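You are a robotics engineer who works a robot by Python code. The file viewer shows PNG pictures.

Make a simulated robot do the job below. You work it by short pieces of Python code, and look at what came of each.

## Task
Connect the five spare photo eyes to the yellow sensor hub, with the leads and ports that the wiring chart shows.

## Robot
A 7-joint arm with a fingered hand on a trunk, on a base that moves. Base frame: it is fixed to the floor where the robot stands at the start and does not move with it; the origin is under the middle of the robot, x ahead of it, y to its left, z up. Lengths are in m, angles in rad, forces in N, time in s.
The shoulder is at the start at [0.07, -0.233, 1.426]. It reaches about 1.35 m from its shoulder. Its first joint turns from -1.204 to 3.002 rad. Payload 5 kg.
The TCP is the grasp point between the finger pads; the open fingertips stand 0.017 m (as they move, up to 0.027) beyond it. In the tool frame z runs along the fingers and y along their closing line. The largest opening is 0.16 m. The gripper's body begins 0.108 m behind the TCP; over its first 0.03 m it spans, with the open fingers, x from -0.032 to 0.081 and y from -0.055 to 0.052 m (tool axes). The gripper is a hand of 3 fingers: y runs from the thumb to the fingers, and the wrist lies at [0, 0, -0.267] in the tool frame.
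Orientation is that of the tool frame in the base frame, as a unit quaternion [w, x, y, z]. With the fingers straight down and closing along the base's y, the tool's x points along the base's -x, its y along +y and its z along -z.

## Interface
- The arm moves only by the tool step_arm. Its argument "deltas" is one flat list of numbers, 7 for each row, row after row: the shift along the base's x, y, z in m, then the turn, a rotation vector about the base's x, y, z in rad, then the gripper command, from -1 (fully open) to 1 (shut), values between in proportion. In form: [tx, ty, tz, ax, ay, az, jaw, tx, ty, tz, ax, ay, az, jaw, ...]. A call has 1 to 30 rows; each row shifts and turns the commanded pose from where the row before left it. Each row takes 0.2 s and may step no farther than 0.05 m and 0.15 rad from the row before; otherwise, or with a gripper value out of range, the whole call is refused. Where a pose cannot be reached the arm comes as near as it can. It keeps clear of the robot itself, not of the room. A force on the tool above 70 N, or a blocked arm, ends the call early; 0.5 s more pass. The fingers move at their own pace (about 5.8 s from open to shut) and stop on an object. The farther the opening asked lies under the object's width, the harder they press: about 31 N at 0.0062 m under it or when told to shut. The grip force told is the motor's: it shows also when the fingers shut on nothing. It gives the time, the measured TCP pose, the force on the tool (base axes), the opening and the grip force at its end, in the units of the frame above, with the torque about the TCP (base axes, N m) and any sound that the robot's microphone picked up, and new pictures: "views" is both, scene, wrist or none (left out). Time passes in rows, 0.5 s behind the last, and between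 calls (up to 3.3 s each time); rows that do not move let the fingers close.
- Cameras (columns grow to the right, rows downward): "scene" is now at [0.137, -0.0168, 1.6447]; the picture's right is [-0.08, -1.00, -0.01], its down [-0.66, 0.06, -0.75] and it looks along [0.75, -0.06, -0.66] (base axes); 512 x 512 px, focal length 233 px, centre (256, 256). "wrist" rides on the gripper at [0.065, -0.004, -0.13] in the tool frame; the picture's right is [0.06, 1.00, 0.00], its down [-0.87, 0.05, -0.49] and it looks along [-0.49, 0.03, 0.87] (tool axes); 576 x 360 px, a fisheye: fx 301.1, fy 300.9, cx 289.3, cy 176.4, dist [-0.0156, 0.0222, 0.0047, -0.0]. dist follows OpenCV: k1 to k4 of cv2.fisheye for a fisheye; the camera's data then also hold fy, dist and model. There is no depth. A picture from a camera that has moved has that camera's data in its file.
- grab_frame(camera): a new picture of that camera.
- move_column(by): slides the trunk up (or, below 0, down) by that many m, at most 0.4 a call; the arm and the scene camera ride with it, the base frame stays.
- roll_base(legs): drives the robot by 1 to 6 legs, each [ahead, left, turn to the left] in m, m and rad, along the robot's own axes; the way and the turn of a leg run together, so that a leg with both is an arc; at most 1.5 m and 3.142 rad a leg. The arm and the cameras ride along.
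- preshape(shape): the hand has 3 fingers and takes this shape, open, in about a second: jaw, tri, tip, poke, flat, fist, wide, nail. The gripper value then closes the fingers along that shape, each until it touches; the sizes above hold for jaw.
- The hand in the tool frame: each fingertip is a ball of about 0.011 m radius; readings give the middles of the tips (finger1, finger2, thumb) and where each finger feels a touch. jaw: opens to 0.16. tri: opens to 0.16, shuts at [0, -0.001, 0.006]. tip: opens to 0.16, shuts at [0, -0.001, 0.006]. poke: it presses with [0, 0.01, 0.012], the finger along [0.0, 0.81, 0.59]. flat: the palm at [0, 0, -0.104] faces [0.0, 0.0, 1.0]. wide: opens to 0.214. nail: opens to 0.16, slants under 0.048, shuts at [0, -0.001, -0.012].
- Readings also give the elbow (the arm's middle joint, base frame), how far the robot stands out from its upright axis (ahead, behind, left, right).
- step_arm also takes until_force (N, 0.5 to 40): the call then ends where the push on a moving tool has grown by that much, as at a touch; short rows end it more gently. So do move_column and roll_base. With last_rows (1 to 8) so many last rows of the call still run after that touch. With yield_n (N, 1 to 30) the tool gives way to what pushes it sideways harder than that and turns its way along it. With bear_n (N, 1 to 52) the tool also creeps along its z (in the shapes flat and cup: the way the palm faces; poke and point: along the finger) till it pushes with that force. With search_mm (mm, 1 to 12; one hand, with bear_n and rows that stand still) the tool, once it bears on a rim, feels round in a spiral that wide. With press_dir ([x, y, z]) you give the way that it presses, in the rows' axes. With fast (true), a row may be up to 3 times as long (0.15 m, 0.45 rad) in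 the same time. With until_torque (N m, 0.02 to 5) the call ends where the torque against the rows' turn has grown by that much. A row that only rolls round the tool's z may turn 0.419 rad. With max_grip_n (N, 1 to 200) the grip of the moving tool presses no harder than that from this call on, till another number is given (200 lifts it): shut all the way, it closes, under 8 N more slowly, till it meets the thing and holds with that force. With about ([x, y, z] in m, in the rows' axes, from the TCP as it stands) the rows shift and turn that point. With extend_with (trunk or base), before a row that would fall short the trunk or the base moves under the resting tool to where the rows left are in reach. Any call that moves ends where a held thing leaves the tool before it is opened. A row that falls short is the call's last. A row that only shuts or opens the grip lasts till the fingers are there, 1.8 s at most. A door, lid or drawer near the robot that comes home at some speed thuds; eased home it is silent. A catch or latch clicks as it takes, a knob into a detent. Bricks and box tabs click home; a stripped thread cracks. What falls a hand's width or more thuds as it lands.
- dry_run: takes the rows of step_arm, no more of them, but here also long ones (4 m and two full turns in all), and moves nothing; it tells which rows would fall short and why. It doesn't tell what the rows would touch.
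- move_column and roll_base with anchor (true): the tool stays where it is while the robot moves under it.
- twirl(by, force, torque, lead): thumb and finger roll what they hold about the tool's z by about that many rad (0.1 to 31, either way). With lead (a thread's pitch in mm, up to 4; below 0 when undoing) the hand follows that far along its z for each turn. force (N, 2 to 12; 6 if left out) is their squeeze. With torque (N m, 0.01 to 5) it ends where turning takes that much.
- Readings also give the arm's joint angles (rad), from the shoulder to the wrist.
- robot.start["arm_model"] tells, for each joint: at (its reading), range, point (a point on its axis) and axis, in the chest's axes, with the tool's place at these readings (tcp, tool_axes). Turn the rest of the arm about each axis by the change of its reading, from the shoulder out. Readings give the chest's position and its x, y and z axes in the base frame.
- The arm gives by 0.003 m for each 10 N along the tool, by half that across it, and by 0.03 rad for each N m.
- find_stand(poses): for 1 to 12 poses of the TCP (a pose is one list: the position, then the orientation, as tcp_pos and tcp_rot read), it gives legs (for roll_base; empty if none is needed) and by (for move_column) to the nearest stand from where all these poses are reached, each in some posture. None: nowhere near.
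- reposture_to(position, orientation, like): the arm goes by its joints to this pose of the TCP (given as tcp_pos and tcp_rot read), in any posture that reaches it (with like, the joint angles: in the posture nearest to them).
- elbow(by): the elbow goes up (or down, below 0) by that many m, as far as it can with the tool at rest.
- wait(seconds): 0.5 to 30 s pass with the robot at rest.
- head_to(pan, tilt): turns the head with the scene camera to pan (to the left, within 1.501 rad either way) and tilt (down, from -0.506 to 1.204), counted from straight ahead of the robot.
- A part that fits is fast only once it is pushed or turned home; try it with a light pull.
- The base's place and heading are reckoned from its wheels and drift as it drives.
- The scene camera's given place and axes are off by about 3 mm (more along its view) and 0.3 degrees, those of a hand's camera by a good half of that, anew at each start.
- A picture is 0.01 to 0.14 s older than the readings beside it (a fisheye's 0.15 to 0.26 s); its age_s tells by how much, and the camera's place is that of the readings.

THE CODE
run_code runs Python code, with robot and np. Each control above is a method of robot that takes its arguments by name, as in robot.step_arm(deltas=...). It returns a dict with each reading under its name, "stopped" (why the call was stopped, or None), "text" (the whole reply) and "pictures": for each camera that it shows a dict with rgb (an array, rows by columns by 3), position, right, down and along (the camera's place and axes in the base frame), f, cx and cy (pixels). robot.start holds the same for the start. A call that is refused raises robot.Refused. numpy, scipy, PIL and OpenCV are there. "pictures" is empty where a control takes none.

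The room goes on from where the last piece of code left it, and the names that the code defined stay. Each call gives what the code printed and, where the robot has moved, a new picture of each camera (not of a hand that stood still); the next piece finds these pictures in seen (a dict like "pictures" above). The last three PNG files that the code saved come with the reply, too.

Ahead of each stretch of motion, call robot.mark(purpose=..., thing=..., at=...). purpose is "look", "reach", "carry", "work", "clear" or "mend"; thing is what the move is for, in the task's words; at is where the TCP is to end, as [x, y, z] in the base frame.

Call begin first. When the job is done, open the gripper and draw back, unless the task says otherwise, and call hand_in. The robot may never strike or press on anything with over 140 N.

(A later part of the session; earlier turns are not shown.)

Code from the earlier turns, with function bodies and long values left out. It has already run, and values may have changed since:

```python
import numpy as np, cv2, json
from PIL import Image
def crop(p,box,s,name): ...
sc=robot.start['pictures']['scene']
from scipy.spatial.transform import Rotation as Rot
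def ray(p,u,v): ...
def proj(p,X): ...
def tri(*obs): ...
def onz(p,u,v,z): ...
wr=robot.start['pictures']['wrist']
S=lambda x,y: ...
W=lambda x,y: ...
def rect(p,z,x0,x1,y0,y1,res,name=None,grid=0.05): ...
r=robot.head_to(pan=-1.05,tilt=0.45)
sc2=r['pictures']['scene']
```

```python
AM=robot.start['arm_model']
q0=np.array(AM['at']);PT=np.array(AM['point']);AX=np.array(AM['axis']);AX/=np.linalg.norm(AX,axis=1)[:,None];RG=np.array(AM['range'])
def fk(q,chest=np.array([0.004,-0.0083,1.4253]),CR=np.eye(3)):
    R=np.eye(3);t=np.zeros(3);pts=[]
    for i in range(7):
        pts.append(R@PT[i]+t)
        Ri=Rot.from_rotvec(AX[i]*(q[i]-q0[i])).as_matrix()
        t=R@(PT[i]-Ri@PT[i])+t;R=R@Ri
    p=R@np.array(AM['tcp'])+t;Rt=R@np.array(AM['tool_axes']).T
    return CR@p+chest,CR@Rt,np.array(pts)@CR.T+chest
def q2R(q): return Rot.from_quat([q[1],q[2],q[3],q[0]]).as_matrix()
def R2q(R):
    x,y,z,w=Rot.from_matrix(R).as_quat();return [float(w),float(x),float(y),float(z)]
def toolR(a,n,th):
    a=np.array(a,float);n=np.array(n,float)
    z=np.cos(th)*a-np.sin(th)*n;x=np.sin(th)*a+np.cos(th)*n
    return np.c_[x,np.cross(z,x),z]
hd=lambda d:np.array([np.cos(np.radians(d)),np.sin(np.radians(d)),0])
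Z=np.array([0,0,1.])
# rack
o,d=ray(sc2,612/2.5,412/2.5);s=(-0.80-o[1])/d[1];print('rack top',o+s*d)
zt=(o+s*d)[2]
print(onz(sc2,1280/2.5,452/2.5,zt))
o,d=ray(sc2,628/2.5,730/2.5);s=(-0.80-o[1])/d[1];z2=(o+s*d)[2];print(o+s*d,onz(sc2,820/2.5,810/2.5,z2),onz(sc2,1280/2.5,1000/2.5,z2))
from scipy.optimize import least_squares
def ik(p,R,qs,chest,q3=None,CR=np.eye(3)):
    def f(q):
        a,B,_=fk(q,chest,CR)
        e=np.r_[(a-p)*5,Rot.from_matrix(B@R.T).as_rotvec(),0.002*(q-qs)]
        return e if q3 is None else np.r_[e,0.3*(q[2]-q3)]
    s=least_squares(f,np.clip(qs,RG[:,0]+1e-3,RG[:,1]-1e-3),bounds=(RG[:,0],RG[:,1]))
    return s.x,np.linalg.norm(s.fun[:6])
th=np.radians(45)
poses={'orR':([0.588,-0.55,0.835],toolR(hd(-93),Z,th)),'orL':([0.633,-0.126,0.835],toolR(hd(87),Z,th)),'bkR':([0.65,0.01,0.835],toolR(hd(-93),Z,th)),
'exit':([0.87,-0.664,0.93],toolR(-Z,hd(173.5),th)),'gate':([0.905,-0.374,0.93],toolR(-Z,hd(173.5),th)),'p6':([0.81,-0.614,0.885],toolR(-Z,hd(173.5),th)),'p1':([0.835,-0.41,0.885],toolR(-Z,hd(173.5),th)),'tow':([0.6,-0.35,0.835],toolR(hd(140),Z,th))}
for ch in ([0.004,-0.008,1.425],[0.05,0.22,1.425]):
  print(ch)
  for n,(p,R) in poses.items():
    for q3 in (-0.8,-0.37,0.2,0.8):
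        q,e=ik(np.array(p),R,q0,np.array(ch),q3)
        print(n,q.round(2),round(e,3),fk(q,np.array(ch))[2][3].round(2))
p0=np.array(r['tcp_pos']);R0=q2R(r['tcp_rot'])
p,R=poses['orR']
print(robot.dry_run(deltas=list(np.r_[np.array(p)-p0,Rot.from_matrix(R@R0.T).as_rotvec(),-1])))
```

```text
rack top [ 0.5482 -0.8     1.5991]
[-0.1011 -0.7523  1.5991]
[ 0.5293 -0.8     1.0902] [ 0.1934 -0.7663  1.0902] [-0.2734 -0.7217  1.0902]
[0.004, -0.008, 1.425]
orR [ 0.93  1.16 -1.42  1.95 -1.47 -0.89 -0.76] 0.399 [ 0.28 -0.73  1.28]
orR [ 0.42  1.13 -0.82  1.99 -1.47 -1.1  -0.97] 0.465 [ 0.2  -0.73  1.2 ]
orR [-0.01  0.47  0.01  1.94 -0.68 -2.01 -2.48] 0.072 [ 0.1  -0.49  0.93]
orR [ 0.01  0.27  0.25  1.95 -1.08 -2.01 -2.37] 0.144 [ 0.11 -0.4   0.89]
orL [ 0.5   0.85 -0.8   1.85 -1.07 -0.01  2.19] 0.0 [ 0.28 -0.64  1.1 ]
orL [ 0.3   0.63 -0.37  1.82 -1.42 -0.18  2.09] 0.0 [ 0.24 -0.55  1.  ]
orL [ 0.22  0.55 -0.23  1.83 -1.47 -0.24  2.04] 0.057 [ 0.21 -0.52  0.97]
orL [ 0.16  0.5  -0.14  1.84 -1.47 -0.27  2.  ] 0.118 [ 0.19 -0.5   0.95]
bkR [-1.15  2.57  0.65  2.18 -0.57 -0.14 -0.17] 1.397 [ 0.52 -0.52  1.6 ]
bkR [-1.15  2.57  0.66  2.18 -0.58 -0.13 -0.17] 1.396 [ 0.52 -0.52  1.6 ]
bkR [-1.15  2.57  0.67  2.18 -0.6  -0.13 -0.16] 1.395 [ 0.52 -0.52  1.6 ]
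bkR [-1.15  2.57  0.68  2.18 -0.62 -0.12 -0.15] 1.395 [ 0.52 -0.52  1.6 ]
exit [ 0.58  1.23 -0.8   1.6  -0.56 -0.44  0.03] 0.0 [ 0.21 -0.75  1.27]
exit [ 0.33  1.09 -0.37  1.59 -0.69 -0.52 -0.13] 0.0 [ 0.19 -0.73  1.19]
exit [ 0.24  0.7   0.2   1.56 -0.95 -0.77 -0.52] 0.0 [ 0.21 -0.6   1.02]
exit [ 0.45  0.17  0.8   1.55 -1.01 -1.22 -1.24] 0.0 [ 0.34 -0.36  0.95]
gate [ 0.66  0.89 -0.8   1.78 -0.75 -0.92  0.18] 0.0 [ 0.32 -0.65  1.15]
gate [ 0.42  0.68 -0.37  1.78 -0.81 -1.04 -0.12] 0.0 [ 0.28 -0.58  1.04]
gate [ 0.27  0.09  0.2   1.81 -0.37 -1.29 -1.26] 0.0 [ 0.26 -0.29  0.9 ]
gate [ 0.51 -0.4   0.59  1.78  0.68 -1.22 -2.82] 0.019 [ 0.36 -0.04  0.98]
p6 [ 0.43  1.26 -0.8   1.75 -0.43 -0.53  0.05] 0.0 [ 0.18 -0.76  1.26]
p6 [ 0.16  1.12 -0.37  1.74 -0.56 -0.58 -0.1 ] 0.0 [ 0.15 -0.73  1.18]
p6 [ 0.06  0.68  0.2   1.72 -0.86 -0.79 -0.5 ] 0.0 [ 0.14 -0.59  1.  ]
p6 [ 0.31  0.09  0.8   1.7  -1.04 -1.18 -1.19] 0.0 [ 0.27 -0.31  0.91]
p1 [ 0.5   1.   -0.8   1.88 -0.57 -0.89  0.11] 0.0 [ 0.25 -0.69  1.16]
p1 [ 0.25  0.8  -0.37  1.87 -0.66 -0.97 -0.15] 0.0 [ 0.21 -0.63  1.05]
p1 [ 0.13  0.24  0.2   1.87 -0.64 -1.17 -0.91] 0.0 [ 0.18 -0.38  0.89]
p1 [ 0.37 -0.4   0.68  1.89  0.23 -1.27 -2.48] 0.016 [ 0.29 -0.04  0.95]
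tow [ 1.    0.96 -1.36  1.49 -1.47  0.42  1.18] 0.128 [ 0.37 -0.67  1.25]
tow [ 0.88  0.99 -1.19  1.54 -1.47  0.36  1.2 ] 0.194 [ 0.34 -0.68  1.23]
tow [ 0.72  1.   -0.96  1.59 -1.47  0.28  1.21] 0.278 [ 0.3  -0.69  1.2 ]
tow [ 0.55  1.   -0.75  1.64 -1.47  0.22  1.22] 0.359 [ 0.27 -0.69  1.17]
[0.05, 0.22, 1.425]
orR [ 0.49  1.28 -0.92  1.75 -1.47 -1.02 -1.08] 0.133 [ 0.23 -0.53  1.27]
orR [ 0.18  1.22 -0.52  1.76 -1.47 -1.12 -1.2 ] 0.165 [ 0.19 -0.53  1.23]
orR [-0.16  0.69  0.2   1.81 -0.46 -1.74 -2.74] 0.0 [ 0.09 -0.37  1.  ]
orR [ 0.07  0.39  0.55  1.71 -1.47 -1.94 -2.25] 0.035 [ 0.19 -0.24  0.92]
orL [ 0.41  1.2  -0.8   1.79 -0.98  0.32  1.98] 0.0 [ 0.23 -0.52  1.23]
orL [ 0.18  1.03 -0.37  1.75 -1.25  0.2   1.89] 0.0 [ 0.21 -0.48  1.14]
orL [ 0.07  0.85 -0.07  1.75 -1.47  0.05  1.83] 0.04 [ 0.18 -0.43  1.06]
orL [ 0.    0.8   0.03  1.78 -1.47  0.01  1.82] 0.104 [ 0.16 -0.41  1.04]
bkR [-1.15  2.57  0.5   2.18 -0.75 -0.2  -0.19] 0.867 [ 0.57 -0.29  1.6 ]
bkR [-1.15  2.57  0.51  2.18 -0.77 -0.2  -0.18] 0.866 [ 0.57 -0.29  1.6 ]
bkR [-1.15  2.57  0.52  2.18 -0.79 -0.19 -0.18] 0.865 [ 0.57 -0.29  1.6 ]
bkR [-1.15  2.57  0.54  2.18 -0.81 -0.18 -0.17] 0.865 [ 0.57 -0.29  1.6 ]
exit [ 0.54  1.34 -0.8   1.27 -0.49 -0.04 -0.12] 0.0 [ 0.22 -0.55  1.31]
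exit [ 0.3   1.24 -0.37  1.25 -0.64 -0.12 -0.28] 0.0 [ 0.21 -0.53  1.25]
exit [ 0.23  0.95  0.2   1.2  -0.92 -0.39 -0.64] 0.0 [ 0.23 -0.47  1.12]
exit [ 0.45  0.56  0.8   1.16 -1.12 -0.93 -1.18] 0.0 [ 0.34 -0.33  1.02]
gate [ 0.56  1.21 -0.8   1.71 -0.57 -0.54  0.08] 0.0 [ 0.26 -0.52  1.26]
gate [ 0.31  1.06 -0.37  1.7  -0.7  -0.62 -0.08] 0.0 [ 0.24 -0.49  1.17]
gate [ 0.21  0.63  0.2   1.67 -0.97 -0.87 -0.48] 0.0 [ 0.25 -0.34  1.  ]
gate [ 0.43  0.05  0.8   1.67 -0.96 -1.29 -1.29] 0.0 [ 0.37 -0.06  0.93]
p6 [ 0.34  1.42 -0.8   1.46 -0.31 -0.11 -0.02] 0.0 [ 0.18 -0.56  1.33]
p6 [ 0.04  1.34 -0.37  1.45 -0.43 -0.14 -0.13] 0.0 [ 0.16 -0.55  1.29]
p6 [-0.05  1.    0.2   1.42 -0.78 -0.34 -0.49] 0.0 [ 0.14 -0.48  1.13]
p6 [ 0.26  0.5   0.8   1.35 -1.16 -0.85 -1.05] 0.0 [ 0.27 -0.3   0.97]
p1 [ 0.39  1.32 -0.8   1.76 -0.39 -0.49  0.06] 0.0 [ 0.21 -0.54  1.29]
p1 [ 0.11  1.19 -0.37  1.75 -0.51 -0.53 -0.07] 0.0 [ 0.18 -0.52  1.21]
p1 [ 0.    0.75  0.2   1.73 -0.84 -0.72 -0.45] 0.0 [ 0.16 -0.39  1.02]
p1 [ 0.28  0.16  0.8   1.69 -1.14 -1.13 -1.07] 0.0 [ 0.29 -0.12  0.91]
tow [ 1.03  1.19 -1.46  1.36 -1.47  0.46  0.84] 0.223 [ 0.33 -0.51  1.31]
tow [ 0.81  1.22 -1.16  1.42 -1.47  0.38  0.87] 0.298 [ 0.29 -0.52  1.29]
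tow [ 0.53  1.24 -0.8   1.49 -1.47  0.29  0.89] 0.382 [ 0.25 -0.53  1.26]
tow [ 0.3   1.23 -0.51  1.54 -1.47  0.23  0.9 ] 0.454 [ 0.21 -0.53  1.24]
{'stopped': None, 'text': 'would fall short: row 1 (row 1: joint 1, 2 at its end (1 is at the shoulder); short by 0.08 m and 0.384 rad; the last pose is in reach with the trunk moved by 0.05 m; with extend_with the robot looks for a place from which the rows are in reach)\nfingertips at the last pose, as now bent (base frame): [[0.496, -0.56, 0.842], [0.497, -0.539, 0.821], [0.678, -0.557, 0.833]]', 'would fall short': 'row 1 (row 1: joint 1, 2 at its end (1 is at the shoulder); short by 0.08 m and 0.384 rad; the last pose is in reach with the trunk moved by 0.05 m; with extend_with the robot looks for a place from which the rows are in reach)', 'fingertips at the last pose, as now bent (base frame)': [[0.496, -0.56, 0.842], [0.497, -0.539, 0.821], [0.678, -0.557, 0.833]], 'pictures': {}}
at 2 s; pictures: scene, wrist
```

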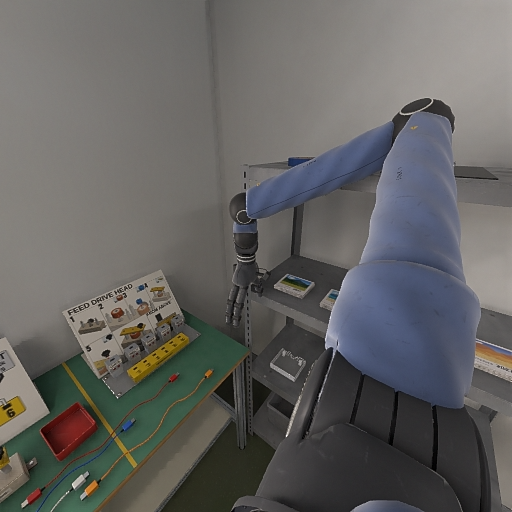

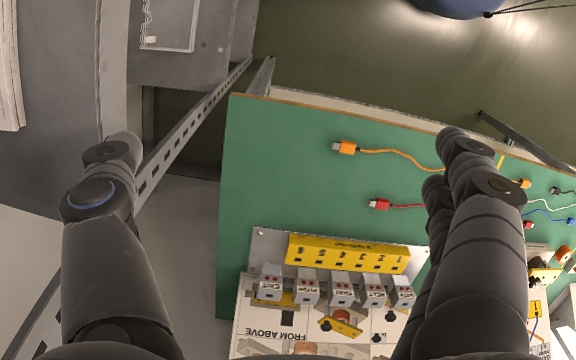

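```python
import time
def rodr(ax,ang):
    K=np.array([[0,-ax[2],ax[1]],[ax[2],0,-ax[0]],[-ax[1],ax[0],0]])
    return np.eye(3)+np.sin(ang)[:,None,None]*K+(1-np.cos(ang))[:,None,None]*(K@K)
TA=np.array(AM['tool_axes']).T;TP=np.array(AM['tcp'])
def fkb(Q):
    N=len(Q);R=np.tile(np.eye(3),(N,1,1));t=np.zeros((N,3));P=[];A=[]
    for i in range(7):
        P.append(R@PT[i]+t);A.append(R@AX[i])
        Ri=rodr(AX[i],Q[:,i]-q0[i])
        t=np.einsum('nij,nj->ni',R,PT[i]-Ri@PT[i])+t;R=R@Ri
    return R@TP+t,R@TA,np.stack(P,1),np.stack(A,1)
def ikb(p,R,Q,it=40):
    Q=Q.copy()
    for k in range(it):
        a,B,P,A=fkb(Q)
        e=np.c_[(p-a)*3,Rot.from_matrix(R@B.transpose(0,2,1)).as_rotvec()]
        J=np.concatenate([3*np.cross(A,a[:,None]-P),A],2).transpose(0,2,1)
        dq=(J.transpose(0,2,1)@np.linalg.solve(J@J.transpose(0,2,1)+0.003*np.eye(6),e[...,None]))[...,0]
        dq*=np.minimum(1,0.5/np.maximum(abs(dq).max(1),1e-9))[:,None]
        Q=np.clip(Q+dq,RG[:,0],RG[:,1])
    return Q,np.linalg.norm(e,axis=1),P
rng=np.random.default_rng(0)
def seeds(n): return np.c_[rng.uniform(-.3,1.5,n),rng.uniform(0,2,n),rng.uniform(-1.8,1,n),rng.uniform(1,2.2,n),rng.uniform(-1.4,1.,n),rng.uniform(-1.9,1,n),rng.uniform(-2.8,2.8,n)]
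SE=seeds(60)
def sols(p,R,b):
    CR=Rot.from_rotvec([0,0,b[2]]).as_matrix();ch=np.array([b[0],b[1],b[3]])
    Q,e,P=ikb(CR.T@(np.array(p)-ch),CR.T@R,SE)
    ok=(e<0.003)&(P[:,3,1]<-0.25)
    Q=Q[ok];m=np.minimum(Q-RG[:,0],RG[:,1]-Q).min(1)
    return Q,m,P[ok]@CR.T+ch
def plist(th):
    return {'orR':([0.588,-0.55,0.835],toolR(hd(-93),Z,th)),'rdR':([0.695,-0.466,0.835],toolR(hd(-95),Z,th)),'blR':([0.69,-0.27,0.835],toolR(hd(-93),Z,th)),'whR':([0.678,-0.115,0.835],toolR(hd(-95),Z,th)),'bkR':([0.65,0.01,0.835],toolR(hd(-93),Z,th)),
 'L1':([0.633,-0.126,0.835],toolR(hd(95),Z,th)),'L2':([0.68,-0.3,0.835],toolR(hd(100),Z,th)),
 'exit':([0.87,-0.664,0.93],toolR(-Z,hd(173.5),th)),'gate':([0.905,-0.374,0.93],toolR(-Z,hd(173.5),th)),'p6':([0.81,-0.614,0.885],toolR(-Z,hd(173.5),th))}
t0=time.time()
print(list(plist(1)))
for thd in (45,55):
  for b in [(0.0,0.2,0,1.425),(0.05,0.3,0,1.425),(0.05,0.4,0,1.425),(0.15,0.45,0,1.425),(-0.1,0.25,0,1.425),(0.05,0.3,0,1.53),(0.05,0.3,0,1.25),(0.1,0.3,-0.5,1.425),(0.0,0.3,0.4,1.425)]:
    o=[]
    for n,(p,R) in plist(np.radians(thd)).items():
        Q,m,P=sols(p,R,b);o.append(m.max() if len(m) else -1)
    print(thd,b,np.round(o,2))
print(time.time()-t0)
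```

```text
['orR', 'rdR', 'blR', 'whR', 'bkR', 'L1', 'L2', 'exit', 'gate', 'p6']
45 (0.0, 0.2, 0, 1.425) [ 0.24  0.14  0.    0.   -1.    0.59  0.5   1.07  0.89  1.11]
45 (0.05, 0.3, 0, 1.425) [0.38 0.25 0.02 0.   0.04 0.57 0.33 1.03 0.91 1.15]
45 (0.05, 0.4, 0, 1.425) [0.58 0.4  0.15 0.   0.   0.52 0.07 0.64 1.07 0.95]
45 (0.15, 0.45, 0, 1.425) [ 0.68  0.47  0.2   0.   -1.    0.55  0.    0.71  0.98  0.99]
45 (-0.1, 0.25, 0, 1.425) [ 0.33  0.26  0.06  0.   -1.    0.6   0.25  0.72  0.98  1.02]
45 (0.05, 0.3, 0, 1.53) [0.59 0.41 0.18 0.   0.03 0.7  0.53 0.87 1.04 1.09]
45 (0.05, 0.3, 0, 1.25) [0.32 0.11 0.   0.   0.05 0.48 0.21 0.8  0.78 0.93]
45 (0.1, 0.3, -0.5, 1.425) [ 0.37  0.27  0.06 -1.   -1.    0.34  0.17  0.84  0.95  1.01]
45 (0.0, 0.3, 0.4, 1.425) [0.62 0.52 0.02 0.   0.   0.84 0.64 0.9  0.84 0.85]
55 (0.0, 0.2, 0, 1.425) [0.23 0.13 0.   0.1  0.09 0.55 0.45 1.23 0.86 1.09]
55 (0.05, 0.3, 0, 1.425) [0.44 0.24 0.04 0.07 0.06 0.54 0.36 1.08 0.89 1.18]
55 (0.05, 0.4, 0, 1.425) [0.49 0.38 0.14 0.   0.11 0.6  0.15 0.71 1.05 0.98]
55 (0.15, 0.45, 0, 1.425) [0.6  0.43 0.2  0.03 0.   0.55 0.16 0.75 0.95 0.99]
55 (-0.1, 0.25, 0, 1.425) [0.36 0.27 0.09 0.   0.03 0.65 0.24 0.81 1.14 1.07]
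55 (0.05, 0.3, 0, 1.53) [0.57 0.44 0.22 0.09 0.13 0.65 0.56 0.89 1.02 1.09]
55 (0.05, 0.3, 0, 1.25) [0.42 0.21 0.12 0.02 0.01 0.39 0.28 1.06 0.74 0.95]
55 (0.1, 0.3, -0.5, 1.425) [ 0.36  0.27  0.09 -1.   -1.    0.34  0.23  0.91  1.01  1.14]
55 (0.0, 0.3, 0.4, 1.425) [0.7  0.58 0.25 0.02 0.01 0.75 0.89 0.93 0.85 0.85]
3.9925715923309326
at 2 s; pictures: none, as the robot has not moved
```

```python
t0=time.time()
res=[]
PL=plist(np.radians(48))
for h in (0.3,0.6,0.9):
  for bx in (-0.1,0.05,0.2):
    for by in (0.25,0.4,0.55):
      for bz in (1.43,1.53):
        b=(bx,by,h,bz);o=[]
        for n,(p,R) in PL.items():
            Q,m,P=sols(p,R,b);o.append(m.max() if len(m) else -1)
        res.append((b,o));print(b,np.round(o,2))
print(time.time()-t0)
```

```text
(-0.1, 0.25, 0.3, 1.43) [0.49 0.44 0.06 0.   0.   0.71 0.53 0.88 1.06 1.04]
(-0.1, 0.25, 0.3, 1.53) [0.56 0.47 0.2  0.04 0.01 0.85 0.43 0.68 1.19 0.95]
(-0.1, 0.4, 0.3, 1.43) [ 0.77  0.7   0.32  0.03  0.    0.56  0.2  -1.    1.14  0.57]
(-0.1, 0.4, 0.3, 1.53) [ 0.8   0.74  0.41  0.18  0.06  0.73 -1.   -1.    1.01 -1.  ]
(-0.1, 0.55, 0.3, 1.43) [ 0.83  0.72  0.6   0.29  0.03  0.45 -1.   -1.    0.72 -1.  ]
(-0.1, 0.55, 0.3, 1.53) [ 0.57  0.41  0.64  0.39  0.21  0.45 -1.   -1.    0.45 -1.  ]
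(0.05, 0.25, 0.3, 1.43) [0.44 0.34 0.   0.   0.01 0.68 0.66 0.87 0.74 0.84]
(0.05, 0.25, 0.3, 1.53) [0.56 0.37 0.15 0.08 0.03 0.84 0.81 1.02 0.86 1.  ]
(0.05, 0.4, 0.3, 1.43) [0.73 0.6  0.4  0.   0.   0.91 0.44 0.72 0.87 0.96]
(0.05, 0.4, 0.3, 1.53) [0.8  0.65 0.32 0.13 0.06 1.03 0.63 0.44 1.   0.77]
(0.05, 0.55, 0.3, 1.43) [ 0.87  0.74  0.51  0.39  0.02  0.92  0.29 -1.    0.92 -1.  ]
(0.05, 0.55, 0.3, 1.53) [ 0.97  0.81  0.59  0.29  0.17  0.88 -1.   -1.    0.99 -1.  ]
(0.2, 0.25, 0.3, 1.43) [0.53 0.41 0.01 0.   0.   0.46 0.82 0.73 0.51 0.75]
(0.2, 0.25, 0.3, 1.53) [0.63 0.39 0.16 0.06 0.   0.62 0.96 0.87 0.64 0.76]
(0.2, 0.4, 0.3, 1.43) [ 0.77  0.58  0.19 -1.   -1.    0.69  0.87  0.79  0.7   0.69]
(0.2, 0.4, 0.3, 1.53) [0.94 0.58 0.34 0.13 0.03 0.84 0.97 0.76 0.86 0.68]
(0.2, 0.55, 0.3, 1.43) [ 0.85  0.8   0.52  0.17  0.05  0.79  0.45 -1.    0.76  0.42]
(0.2, 0.55, 0.3, 1.53) [ 0.99  0.85  0.53  0.32  0.2   0.96  0.58 -1.    0.92 -1.  ]
(-0.1, 0.25, 0.6, 1.43) [0.66 0.69 0.39 0.1  0.   0.83 0.89 0.82 0.8  0.86]
(-0.1, 0.25, 0.6, 1.53) [0.61 0.67 0.4  0.14 0.1  0.8  0.89 0.61 0.94 0.87]
(-0.1, 0.4, 0.6, 1.43) [ 0.84  0.67  0.64  0.38  0.2   0.82  0.55 -1.    0.83  0.42]
(-0.1, 0.4, 0.6, 1.53) [ 0.86  0.69  0.65  0.39  0.15  0.72  0.1  -1.    0.99 -1.  ]
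(-0.1, 0.55, 0.6, 1.43) [ 0.8   0.75  0.68  0.63  0.39  0.41 -1.   -1.    0.66 -1.  ]
(-0.1, 0.55, 0.6, 1.53) [ 0.53  0.46  0.65  0.64  0.39  0.69 -1.   -1.    0.44 -1.  ]
(0.05, 0.25, 0.6, 1.43) [0.71 0.64 0.3  0.   0.   0.66 0.8  0.65 0.66 0.59]
(0.05, 0.25, 0.6, 1.53) [0.8  0.62 0.17 0.06 0.07 0.81 0.75 0.64 0.83 0.59]
(0.05, 0.4, 0.6, 1.43) [0.78 0.76 0.53 0.28 0.   0.75 0.12 0.32 0.7  0.46]
(0.05, 0.4, 0.6, 1.53) [0.96 0.73 0.52 0.15 0.1  0.68 0.49 0.12 0.85 0.48]
(0.05, 0.55, 0.6, 1.43) [ 0.93  0.89  0.72  0.53  0.31  0.33  0.3  -1.    0.7  -1.  ]
(0.05, 0.55, 0.6, 1.53) [ 0.93  0.93  0.69  0.51  0.2   0.39 -1.   -1.    0.7  -1.  ]
(0.2, 0.25, 0.6, 1.43) [ 0.54  0.54  0.04 -1.    0.    0.48  0.77  0.38  0.54  0.38]
(0.2, 0.25, 0.6, 1.53) [0.7  0.62 0.19 0.   0.   0.64 0.8  0.46 0.65 0.48]
(0.2, 0.4, 0.6, 1.43) [ 0.79  0.75  0.47  0.04 -1.    0.73  0.24  0.34  0.58  0.34]
(0.2, 0.4, 0.6, 1.53) [0.87 0.93 0.52 0.17 0.04 0.74 0.4  0.39 0.55 0.43]
(0.2, 0.55, 0.6, 1.43) [ 0.8   0.82  0.68  0.46  0.26  0.25  0.19 -1.    0.41 -1.  ]
(0.2, 0.55, 0.6, 1.53) [ 0.8   0.97  0.84  0.49  0.25  0.36  0.43 -1.    0.49 -1.  ]
(-0.1, 0.25, 0.9, 1.43) [0.8  0.78 0.61 0.46 0.02 0.4  0.03 0.48 0.71 0.49]
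(-0.1, 0.25, 0.9, 1.53) [0.97 0.72 0.62 0.47 0.15 0.28 0.26 0.28 0.87 0.58]
(-0.1, 0.4, 0.9, 1.43) [ 0.78  0.9   0.71  0.61  0.46  0.22  0.24 -1.    0.64 -1.  ]
(-0.1, 0.4, 0.9, 1.53) [ 0.84  0.94  0.67  0.6   0.46  0.13 -1.   -1.    0.7  -1.  ]
(-0.1, 0.55, 0.9, 1.43) [ 0.61  0.69  0.85  0.7   0.61  0.02 -1.   -1.    0.41 -1.  ]
(-0.1, 0.55, 0.9, 1.53) [-1.    0.27  0.93  0.65  0.56  0.36 -1.   -1.   -1.   -1.  ]
(0.05, 0.25, 0.9, 1.43) [0.75 0.76 0.51 0.13 0.   0.5  0.25 0.37 0.59 0.39]
(0.05, 0.25, 0.9, 1.53) [0.88 0.89 0.51 0.18 0.01 0.5  0.25 0.45 0.59 0.48]
(0.05, 0.4, 0.9, 1.43) [ 0.72  0.85  0.7   0.49  0.16  0.2   0.   -1.    0.43  0.39]
(0.05, 0.4, 0.9, 1.53) [ 0.76  0.91  0.82  0.52  0.22  0.27  0.24 -1.    0.53  0.19]
(0.05, 0.55, 0.9, 1.43) [ 0.79  0.76  0.81  0.68  0.49  0.09 -1.   -1.    0.39 -1.  ]
(0.05, 0.55, 0.9, 1.53) [ 0.59  0.78  0.93  0.8   0.53  0.08 -1.   -1.    0.49 -1.  ]
(0.2, 0.25, 0.9, 1.43) [0.61 0.57 0.32 0.15 0.02 0.39 0.13 0.27 0.38 0.31]
(0.2, 0.25, 0.9, 1.53) [0.76 0.73 0.5  0.19 0.14 0.42 0.33 0.38 0.46 0.4 ]
(0.2, 0.4, 0.9, 1.43) [0.63 0.72 0.49 0.31 0.15 0.11 0.07 0.47 0.35 0.4 ]
(0.2, 0.4, 0.9, 1.53) [0.64 0.79 0.65 0.49 0.24 0.21 0.   0.19 0.43 0.38]
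(0.2, 0.55, 0.9, 1.43) [ 0.74  0.68  0.73  0.48  0.3   0.09  0.09 -1.    0.3  -1.  ]
(0.2, 0.55, 0.9, 1.53) [ 0.6   0.71  0.84  0.64  0.47  0.08 -1.   -1.    0.39 -1.  ]
11.08834719657898
at 2 s; pictures: none, as the robot has not moved
```

```python
robot.mark(purpose='look',thing='floor on the way to the stand',at=[0.466,-0.651,1.143])
r=robot.head_to(pan=0.9,tilt=1.1)
sc3=r['pictures']['scene']
im=sc3['rgb'].copy()
for c,col in (((0,0.27),(255,0,0)),((0,0.65),(0,255,0))):
    for a in np.linspace(0,2*np.pi,60):
        u=proj(sc3,[c[0]+0.28*np.cos(a),c[1]+0.28*np.sin(a),0]);cv2.circle(im,(int(u[0]),int(u[1])),1,col,-1)
crop(im,(0,0,512,512),2,'a.png')
for b in [(0,0.27,0.45,1.5),(0.03,0.27,0.4,1.5),(0,0.27,0.45,1.425),(0,0.3,0.4,1.425)]:
    o=[]
    for n,(p,R) in PL.items():
        Q,m,P=sols(p,R,b);o.append(m.max() if len(m) else -1)
    print(b,np.round(o,2))
b=(0,0.27,0.45,1.425)
for n,(p,R) in PL.items():
    Q,m,P=sols(p,R,b)
    for i in np.argsort(-m)[:3]: print(n,Q[i].round(2),P[i,3].round(2))
```

```text
(0, 0.27, 0.45, 1.5) [0.63 0.54 0.27 0.07 0.01 0.86 1.   0.94 0.9  0.9 ]
(0.03, 0.27, 0.4, 1.5) [0.58 0.47 0.11 0.05 0.   0.82 0.91 0.96 0.88 0.93]
(0, 0.27, 0.45, 1.425) [0.65 0.54 0.04 0.   0.   0.76 0.92 0.85 0.8  0.83]
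(0, 0.3, 0.4, 1.425) [0.65 0.54 0.01 0.02 0.   0.81 0.65 0.9  0.84 0.86]
orR [ 0.91  0.25  1.82  1.71  0.78 -0.45  0.47] [0.61 0.12 1.09]
orR [ 0.87  0.24  1.79  1.7   0.81 -0.46  0.5 ] [0.6  0.12 1.08]
orR [-0.5   1.8  -0.7   1.7  -0.84 -0.48 -0.81] [ 0.47 -0.37  1.51]
rdR [ 0.98  0.14  1.72  1.63  0.84 -0.25  0.61] [0.62 0.19 1.12]
rdR [ 0.84  0.13  1.56  1.61  0.99 -0.34  0.71] [0.58 0.18 1.06]
rdR [ 0.81  0.13  1.53  1.61  1.02 -0.36  0.72] [0.57 0.17 1.05]
blR [ 1.69  1.22 -2.53  1.8  -1.41 -0.47 -0.36] [ 0.58 -0.28  1.42]
blR [ 1.6   1.26 -2.39  1.79 -1.47 -0.5  -0.38] [ 0.56 -0.29  1.41]
blR [ 1.71  1.21 -2.57  1.8  -1.39 -0.46 -0.36] [ 0.58 -0.27  1.43]
whR [ 1.63  0.95 -2.49  1.87 -1.47 -0.28 -0.03] [ 0.66 -0.15  1.42]
whR [ 1.68  0.92 -2.57  1.88 -1.41 -0.26 -0.02] [ 0.67 -0.14  1.44]
whR [ 1.63  0.95 -2.49  1.87 -1.47 -0.29 -0.03] [ 0.66 -0.15  1.42]
bkR [ 1.61  0.72 -2.47  1.93 -1.47 -0.16  0.17] [ 0.71 -0.03  1.42]
bkR [ 1.61  0.72 -2.47  1.93 -1.47 -0.16  0.17] [ 0.71 -0.03  1.42]
bkR [ 1.66  0.67 -2.57  1.94 -1.38 -0.13  0.19] [ 0.71 -0.    1.44]
L1 [ 0.66  1.7  -1.58  1.76 -0.33  0.63  2.07] [ 0.38 -0.42  1.46]
L1 [ 0.66  1.7  -1.58  1.76 -0.33  0.63  2.07] [ 0.38 -0.42  1.46]
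L1 [ 0.55  1.7  -1.49  1.76 -0.31  0.63  2.08] [ 0.39 -0.42  1.46]
L2 [ 0.28  1.65 -1.24  1.33 -0.5   1.    1.77] [ 0.41 -0.41  1.44]
L2 [ 0.43  1.64 -1.36  1.33 -0.55  0.99  1.74] [ 0.41 -0.41  1.44]
L2 [ 0.26  1.65 -1.22  1.33 -0.5   1.    1.78] [ 0.41 -0.4   1.44]
exit [ 0.28  1.71 -1.55  1.1   0.42  0.16  0.67] [ 0.39 -0.41  1.47]
exit [ 0.17  1.71 -1.47  1.09  0.44  0.15  0.69] [ 0.4  -0.41  1.47]
exit [ 0.35  1.71 -1.6   1.1   0.4   0.16  0.65] [ 0.39 -0.41  1.47]
gate [ 0.69  1.77 -1.53  1.68  0.01 -0.32  0.42] [ 0.36 -0.42  1.49]
gate [ 0.64  1.77 -1.49  1.68  0.02 -0.32  0.42] [ 0.36 -0.42  1.49]
gate [ 0.9   1.77 -1.68  1.68 -0.02 -0.32  0.38] [ 0.35 -0.43  1.47]
p6 [ 0.08  1.74 -1.51  1.28  0.55 -0.03  0.67] [ 0.4  -0.41  1.49]
p6 [ 0.29  1.74 -1.66  1.29  0.51 -0.    0.62] [ 0.38 -0.42  1.48]
p6 [-0.    1.74 -1.45  1.28  0.57 -0.03  0.69] [ 0.41 -0.4   1.49]
at 4 s; pictures: scene, wrist, a.png
```

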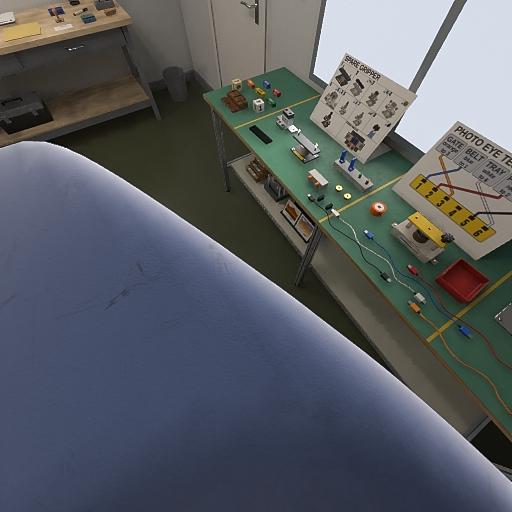

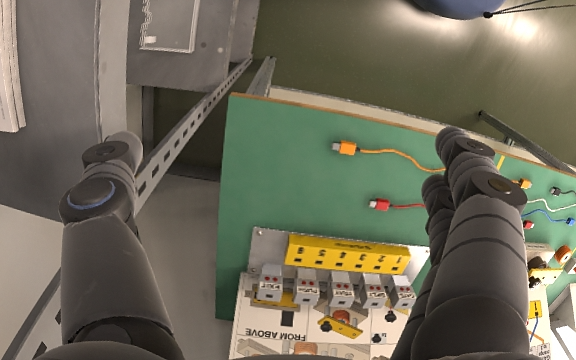

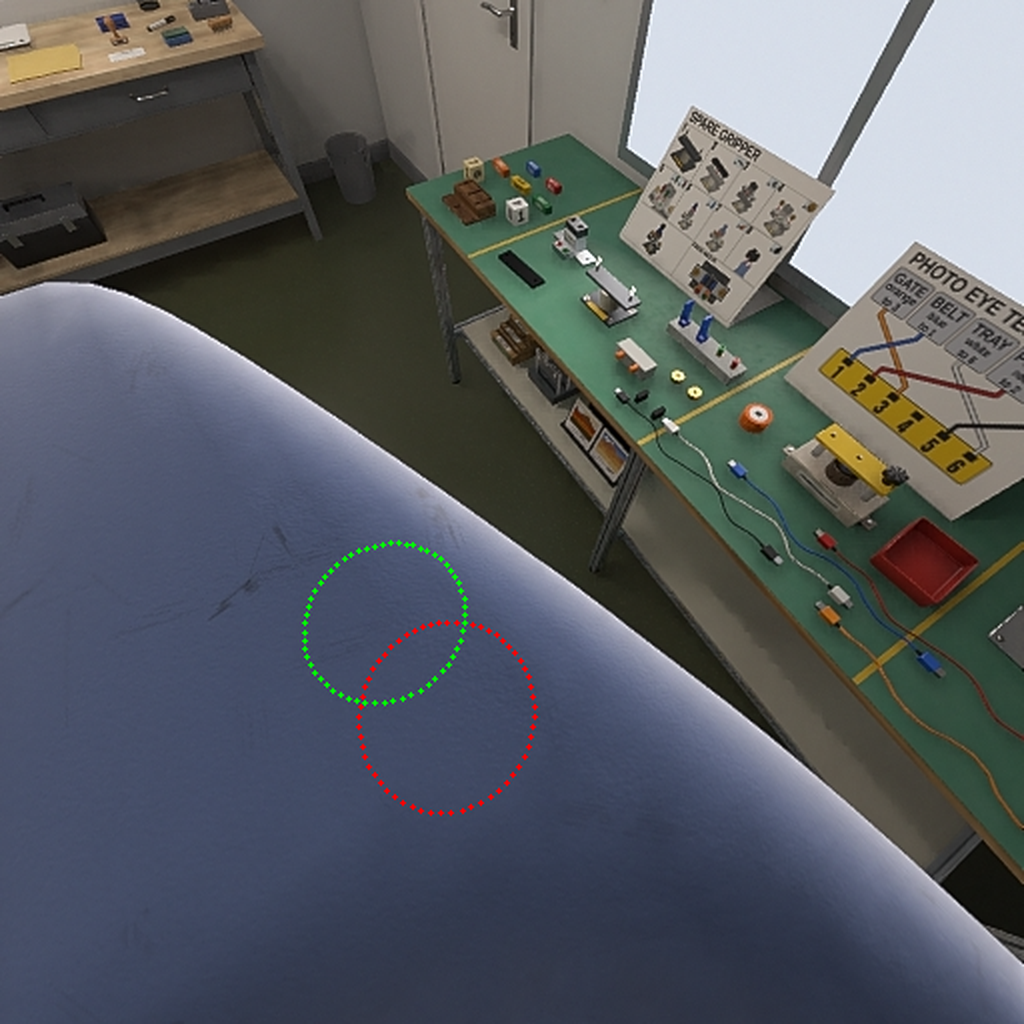

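```python
robot.mark(purpose='reach',thing='orange lead',at=[0.70,-0.11,1.143])
r=robot.roll_base(legs=[[0.06,0.265,0.45]])
print(r['text'])
r=robot.head_to(pan=-1.1,tilt=0.72)
r=robot.preshape(shape='nail')
print(r['text'])
```

```text
t: 6.3
tcp_pos: [0.703, -0.096, 1.1428]
tcp_rot: [-0.001, -0.227, 0.974, -0.001]
wrist_force: [0.1, -0.3, 0.8]
moment: [-0.01, -0.02, -0.01]
width: 0.16
finger_force: 0.1
shape: jaw
fingertips: [[0.0157, 0.0898, 0.0063], [-0.0152, 0.0898, 0.0065], [0.0005, -0.0929, 0.0049]]
joint angles: [0.084, 2.08, -0.365, 2.15, -1.073, 0.279, 0.534]
elbow: [0.3952, -0.3334, 1.689]
trunk travel left (down, up): [-0.816, 0.124]
robot x, y, heading: [-0.0008, 0.2836, 0.452]
stands out: [0.524, 0.28, 0.28, 0.835]
chest position: [0.004, 0.278, 1.4244]
chest axes: [[0.8977, 0.4405, -0.0022], [-0.4405, 0.8977, 0.0053], [0.0043, -0.0038, 1.0]]
head pan, tilt: [0.901, 1.098]
t: 9.6
tcp_pos: [0.7018, -0.0976, 1.1425]
tcp_rot: [-0.001, -0.226, 0.974, 0.0]
wrist_force: [0.5, -0.3, 0.9]
moment: [-0.01, -0.03, -0.01]
width: 0.16
finger_force: 0.1
shape: nail
fingertips: [[0.0157, 0.0898, 0.0063], [-0.0152, 0.0898, 0.0065], [0.0005, -0.0929, 0.0049]]
joint angles: [0.086, 2.08, -0.367, 2.149, -1.073, 0.279, 0.532]
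elbow: [0.3899, -0.3357, 1.6871]
trunk travel left (down, up): [-0.816, 0.124]
robot x, y, heading: [-0.0008, 0.2832, 0.452]
stands out: [0.523, 0.28, 0.28, 0.836]
chest position: [0.0043, 0.2753, 1.4256]
chest axes: [[0.898, 0.44, -0.0019], [-0.44, 0.898, 0.0061], [0.0044, -0.0046, 1.0]]
head pan, tilt: [-1.1, 0.721]
at 10 s; pictures: scene, wrist
```

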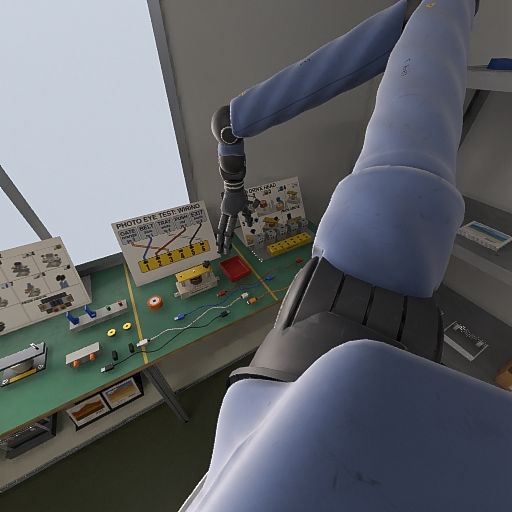

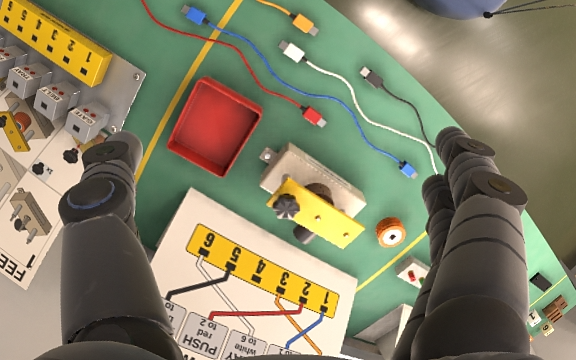

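```python
w1=seen['wrist'];s1=seen['scene']
crop(w1,(160,0,440,190),5,'a.png')
rect(w1,0.83,0.55,1.0,-0.65,0.3,0.0007,'b.png')
crop(s1,(90,160,330,390),5,'c.png')
```

```text
at 10 s; pictures: a.png, b.png, c.png
```

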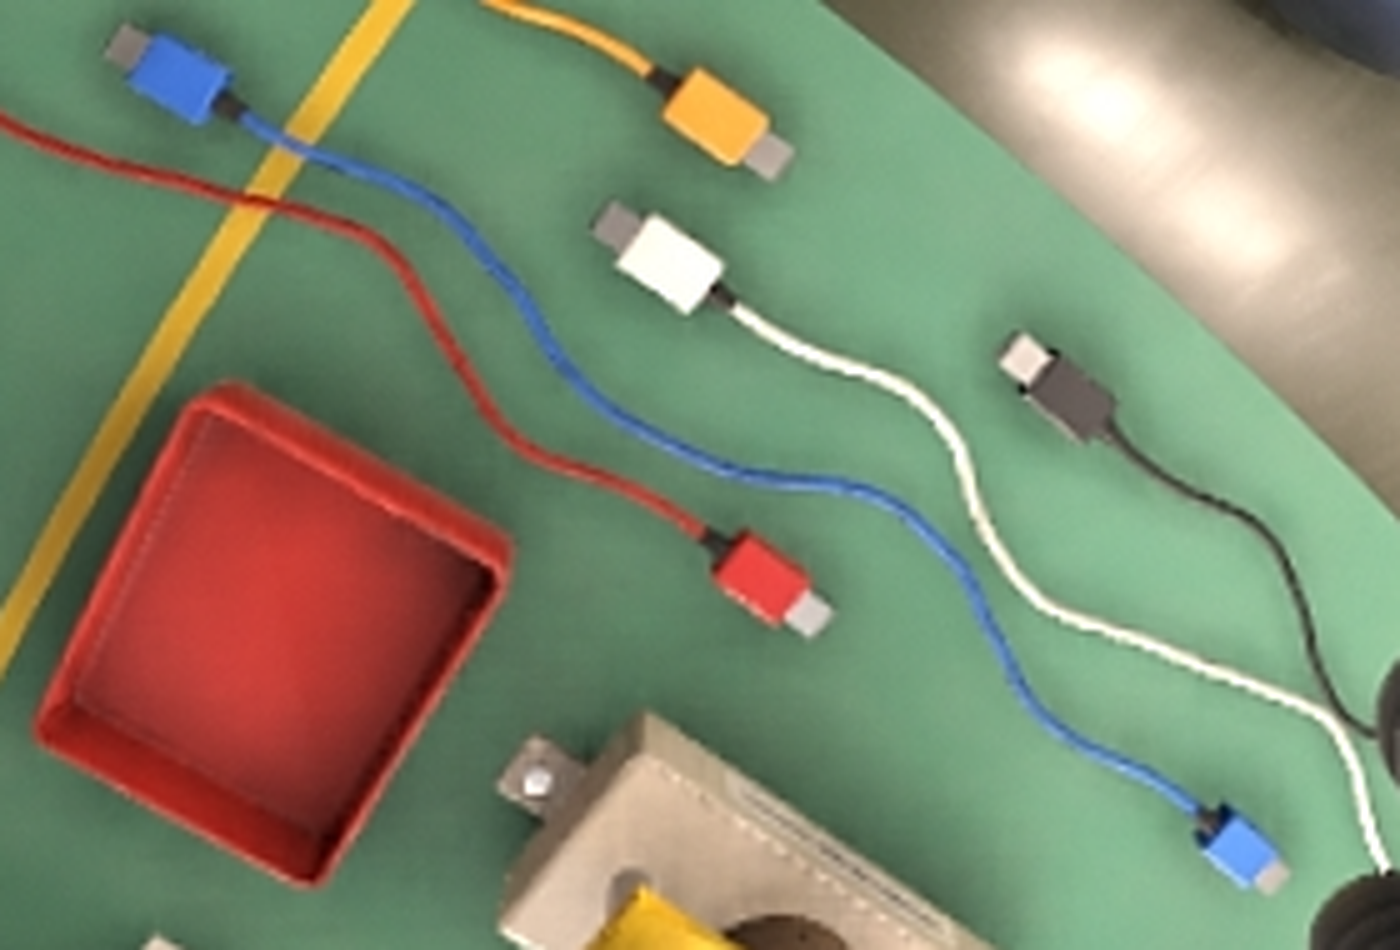

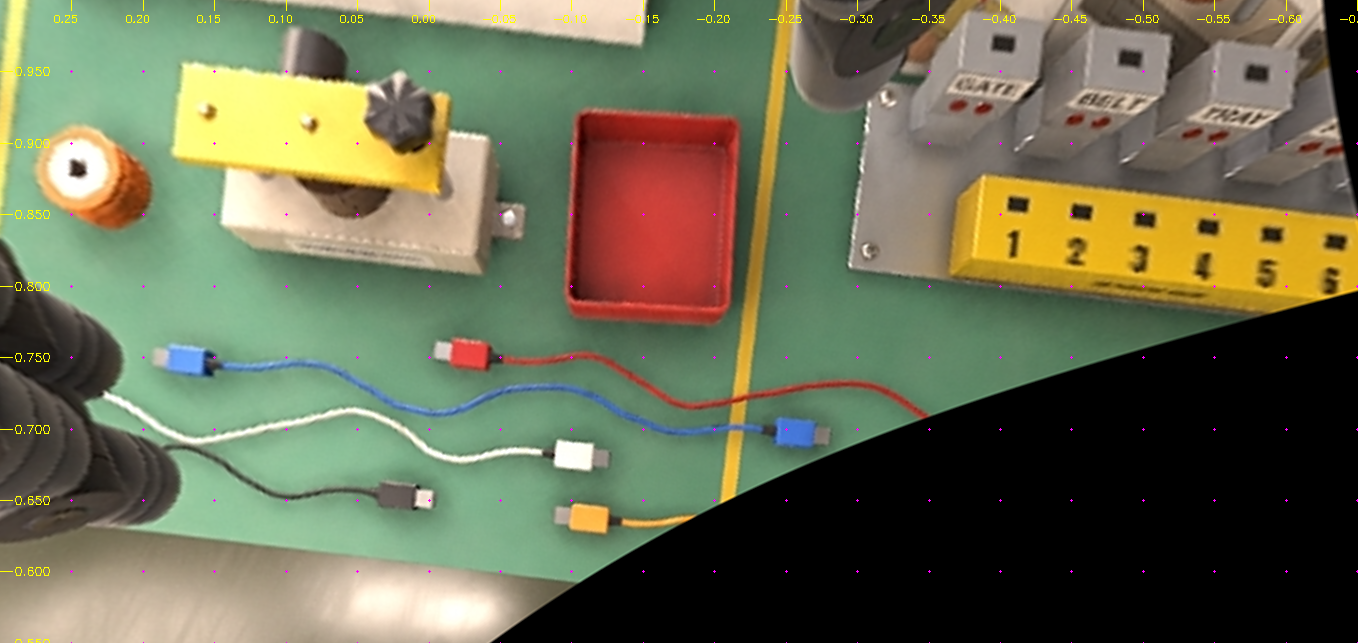

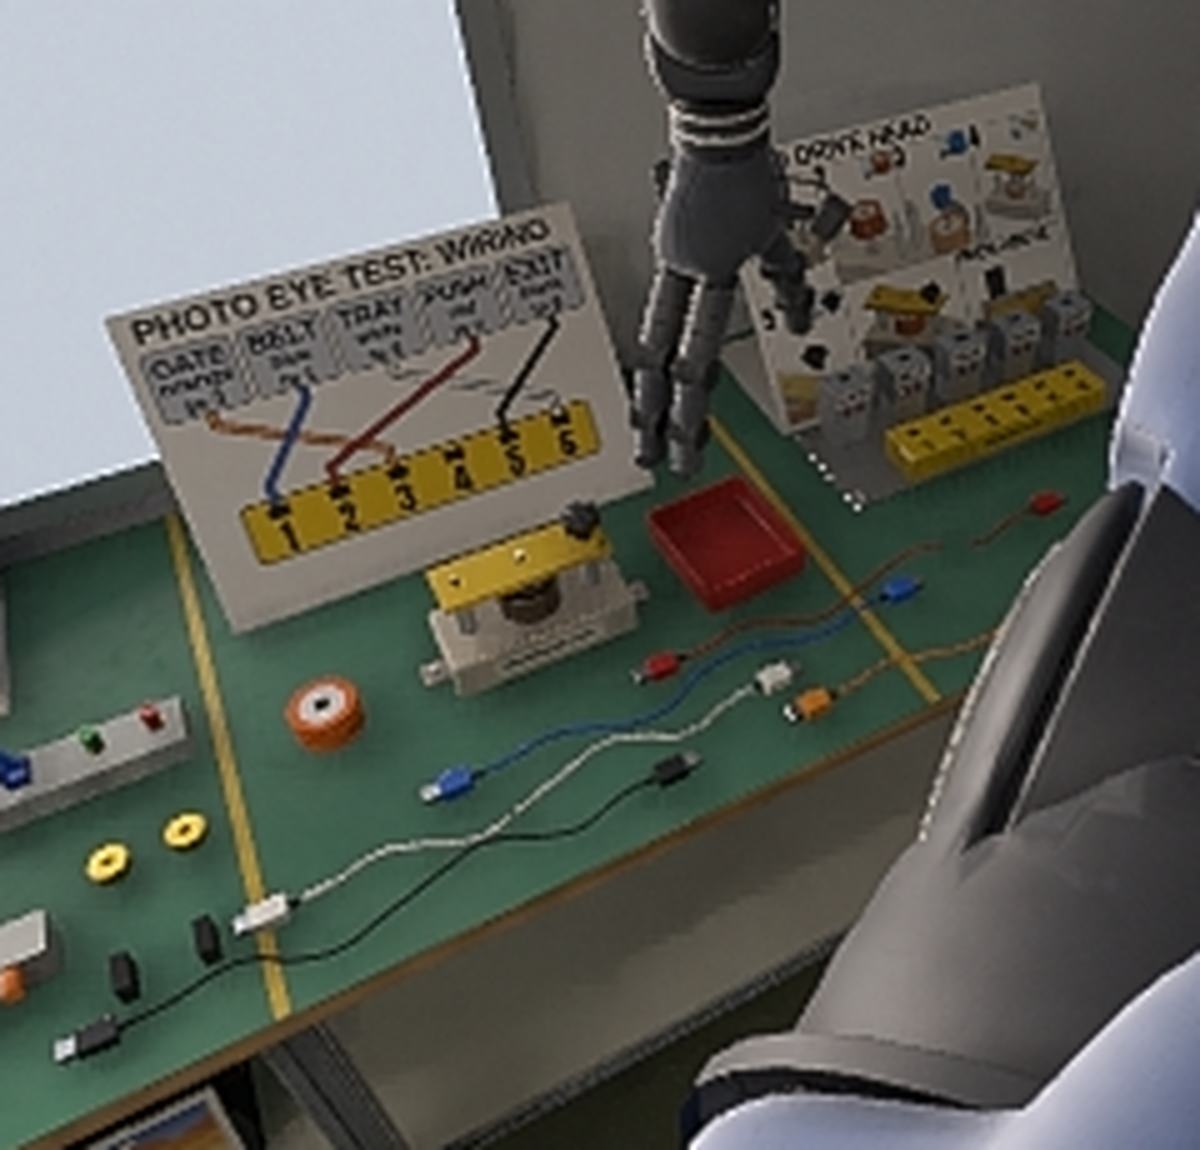

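```python
from scipy.spatial.transform import Slerp
from scipy.interpolate import CubicSpline, PchipInterpolator
ST={'r':r}
def cur(): return np.array(ST['r']['tcp_pos']),q2R(ST['r']['tcp_rot'])
J=lambda w: float(np.clip(1-2*w/0.16,-1,1))
def show(r,full=False):
    ks=['t','stopped','tcp_pos','tcp_rot','wrist_force','moment','width','finger_force','joint angles','elbow']
    skip=set(ks+['text','pictures','shape','trunk travel left (down, up)','robot x, y, heading','stands out','chest position','chest axes','head pan, tilt'])
    print('; '.join(f'{k}: {r[k]}' for k in ks+[k for k in r if k not in skip] if k in r))
def step(rows,**kw):
    r=robot.step_arm(deltas=[float(x) for x in np.ravel(rows)],**kw);ST['r']=r;return r
def path(way,w,v=0.04,om=0.12,nmin=1,start=None,ease=True):
    p0,R0=start or cur()
    P=np.array([p0]+[np.array(a,float) for a,_ in way]);Rs=Rot.from_matrix([R0]+[b for _,b in way])
    seg=np.array([max(np.linalg.norm(P[i+1]-P[i])/v,(Rs[i+1]*Rs[i].inv()).magnitude()/om,1e-3) for i in range(len(way))])
    T=np.r_[0,np.cumsum(seg)];sp=PchipInterpolator(T,P);sl=Slerp(T,Rs)
    n=max(nmin,int(np.ceil(T[-1])))
    while True:
        wt=np.ones(n)
        if ease and n>=5: wt[0]=wt[-1]=0.4;wt[1]=wt[-2]=0.8
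        t=np.clip(np.r_[0,np.cumsum(wt)]/wt.sum()*T[-1],0,T[-1])
        X=sp(t);Q=sl(t)
        rows=np.array([np.r_[X[i+1]-X[i],(Q[i+1]*Q[i].inv()).as_rotvec(),J(w)] for i in range(n)])
        if np.linalg.norm(rows[:,:3],axis=1).max()<min(0.0495,v*1.24) and np.linalg.norm(rows[:,3:6],axis=1).max()<0.149: return rows
        n+=1
def dry(rows):
    rows=np.array(rows)
    while len(rows)>30:
        o=[]
        for i in range(0,len(rows),2):
            c=rows[i:i+2];R=Rot.identity()
            for x in c:R=Rot.from_rotvec(x[3:6])*R
            o.append(np.r_[c[:,:3].sum(0),R.as_rotvec(),c[-1,6]])
        rows=np.array(o)
    return robot.dry_run(deltas=[float(x) for x in np.ravel(rows)])['text']
def run(rows,**kw):
    for i in range(0,len(rows),30):
        r=step(rows[i:i+30],**kw)
        if r['stopped']: break
    return r
TH=np.radians(45)
Rg=toolR(hd(-93),Z,TH);pg=np.array([0.59,-0.543,0.835])
pre=pg+[0,0.0,0.075]
rows=path([(pre,Rg)],0.034,nmin=22)
print(len(rows),dry(rows))
```

```text
22 every row is in reach
fingertips at the last pose, as now bent (base frame): [[0.498, -0.551, 0.918], [0.5, -0.529, 0.897], [0.681, -0.549, 0.908]]
at 10 s; pictures: scene, wrist
```

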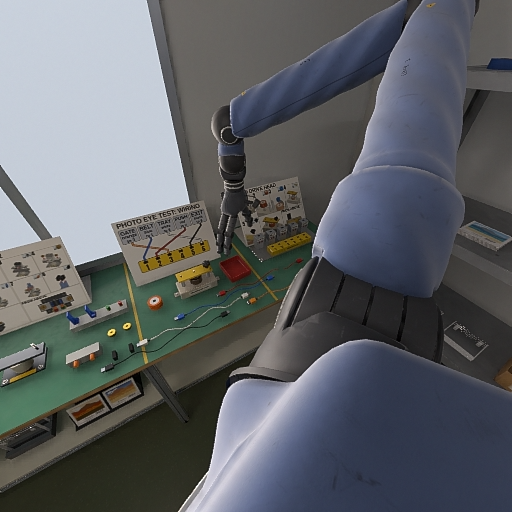

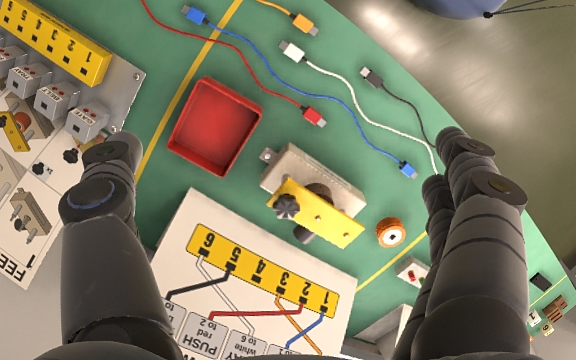

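```python
robot.mark(purpose='reach',thing='orange lead, first plug',at=pre.tolist())
r=step(rows[:12],views='wrist');show(r);w2=robot.grab_frame(camera='wrist')['pictures']['wrist']
r=run(path([(pre,Rg)],0.034,nmin=11));show(r)
print(r['chest position'])
crop(w2,(0,0,576,360),2.5,'a.png')
```

```text
t: 13.1; stopped: None; tcp_pos: [0.64, -0.3406, 1.0168]; tcp_rot: [-0.159, -0.473, 0.853, -0.153]; wrist_force: [0.6, -0.3, 0.3]; moment: [-0.01, -0.01, 0.0]; width: 0.0341; finger_force: 0.1; joint angles: [-0.148, 2.091, -0.656, 2.019, -1.045, -0.033, -0.197]; elbow: [0.4462, -0.317, 1.6793]; fingertips: [[0.015, 0.028, -0.0122], [-0.0149, 0.0273, -0.0122], [-0.0008, -0.0288, -0.0129]]; joints allow a turn about the tool's z of: [3.316, -2.967]
t: 15.6; stopped: None; tcp_pos: [0.5907, -0.5421, 0.9099]; tcp_rot: [-0.281, -0.638, 0.668, -0.26]; wrist_force: [0.8, -0.7, 0.0]; moment: [0.0, 0.02, -0.06]; width: 0.0341; finger_force: 0.1; joint angles: [-0.407, 1.95, -0.81, 1.831, -0.883, -0.464, -0.716]; elbow: [0.4828, -0.3295, 1.5831]; fingertips: [[0.015, 0.028, -0.0122], [-0.0147, 0.0273, -0.0117], [-0.0008, -0.0288, -0.0129]]; joints allow a turn about the tool's z of: [3.84, -2.618]
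[0.0032, 0.2759, 1.4247]
at 16 s; pictures: scene, wrist, a.png
```

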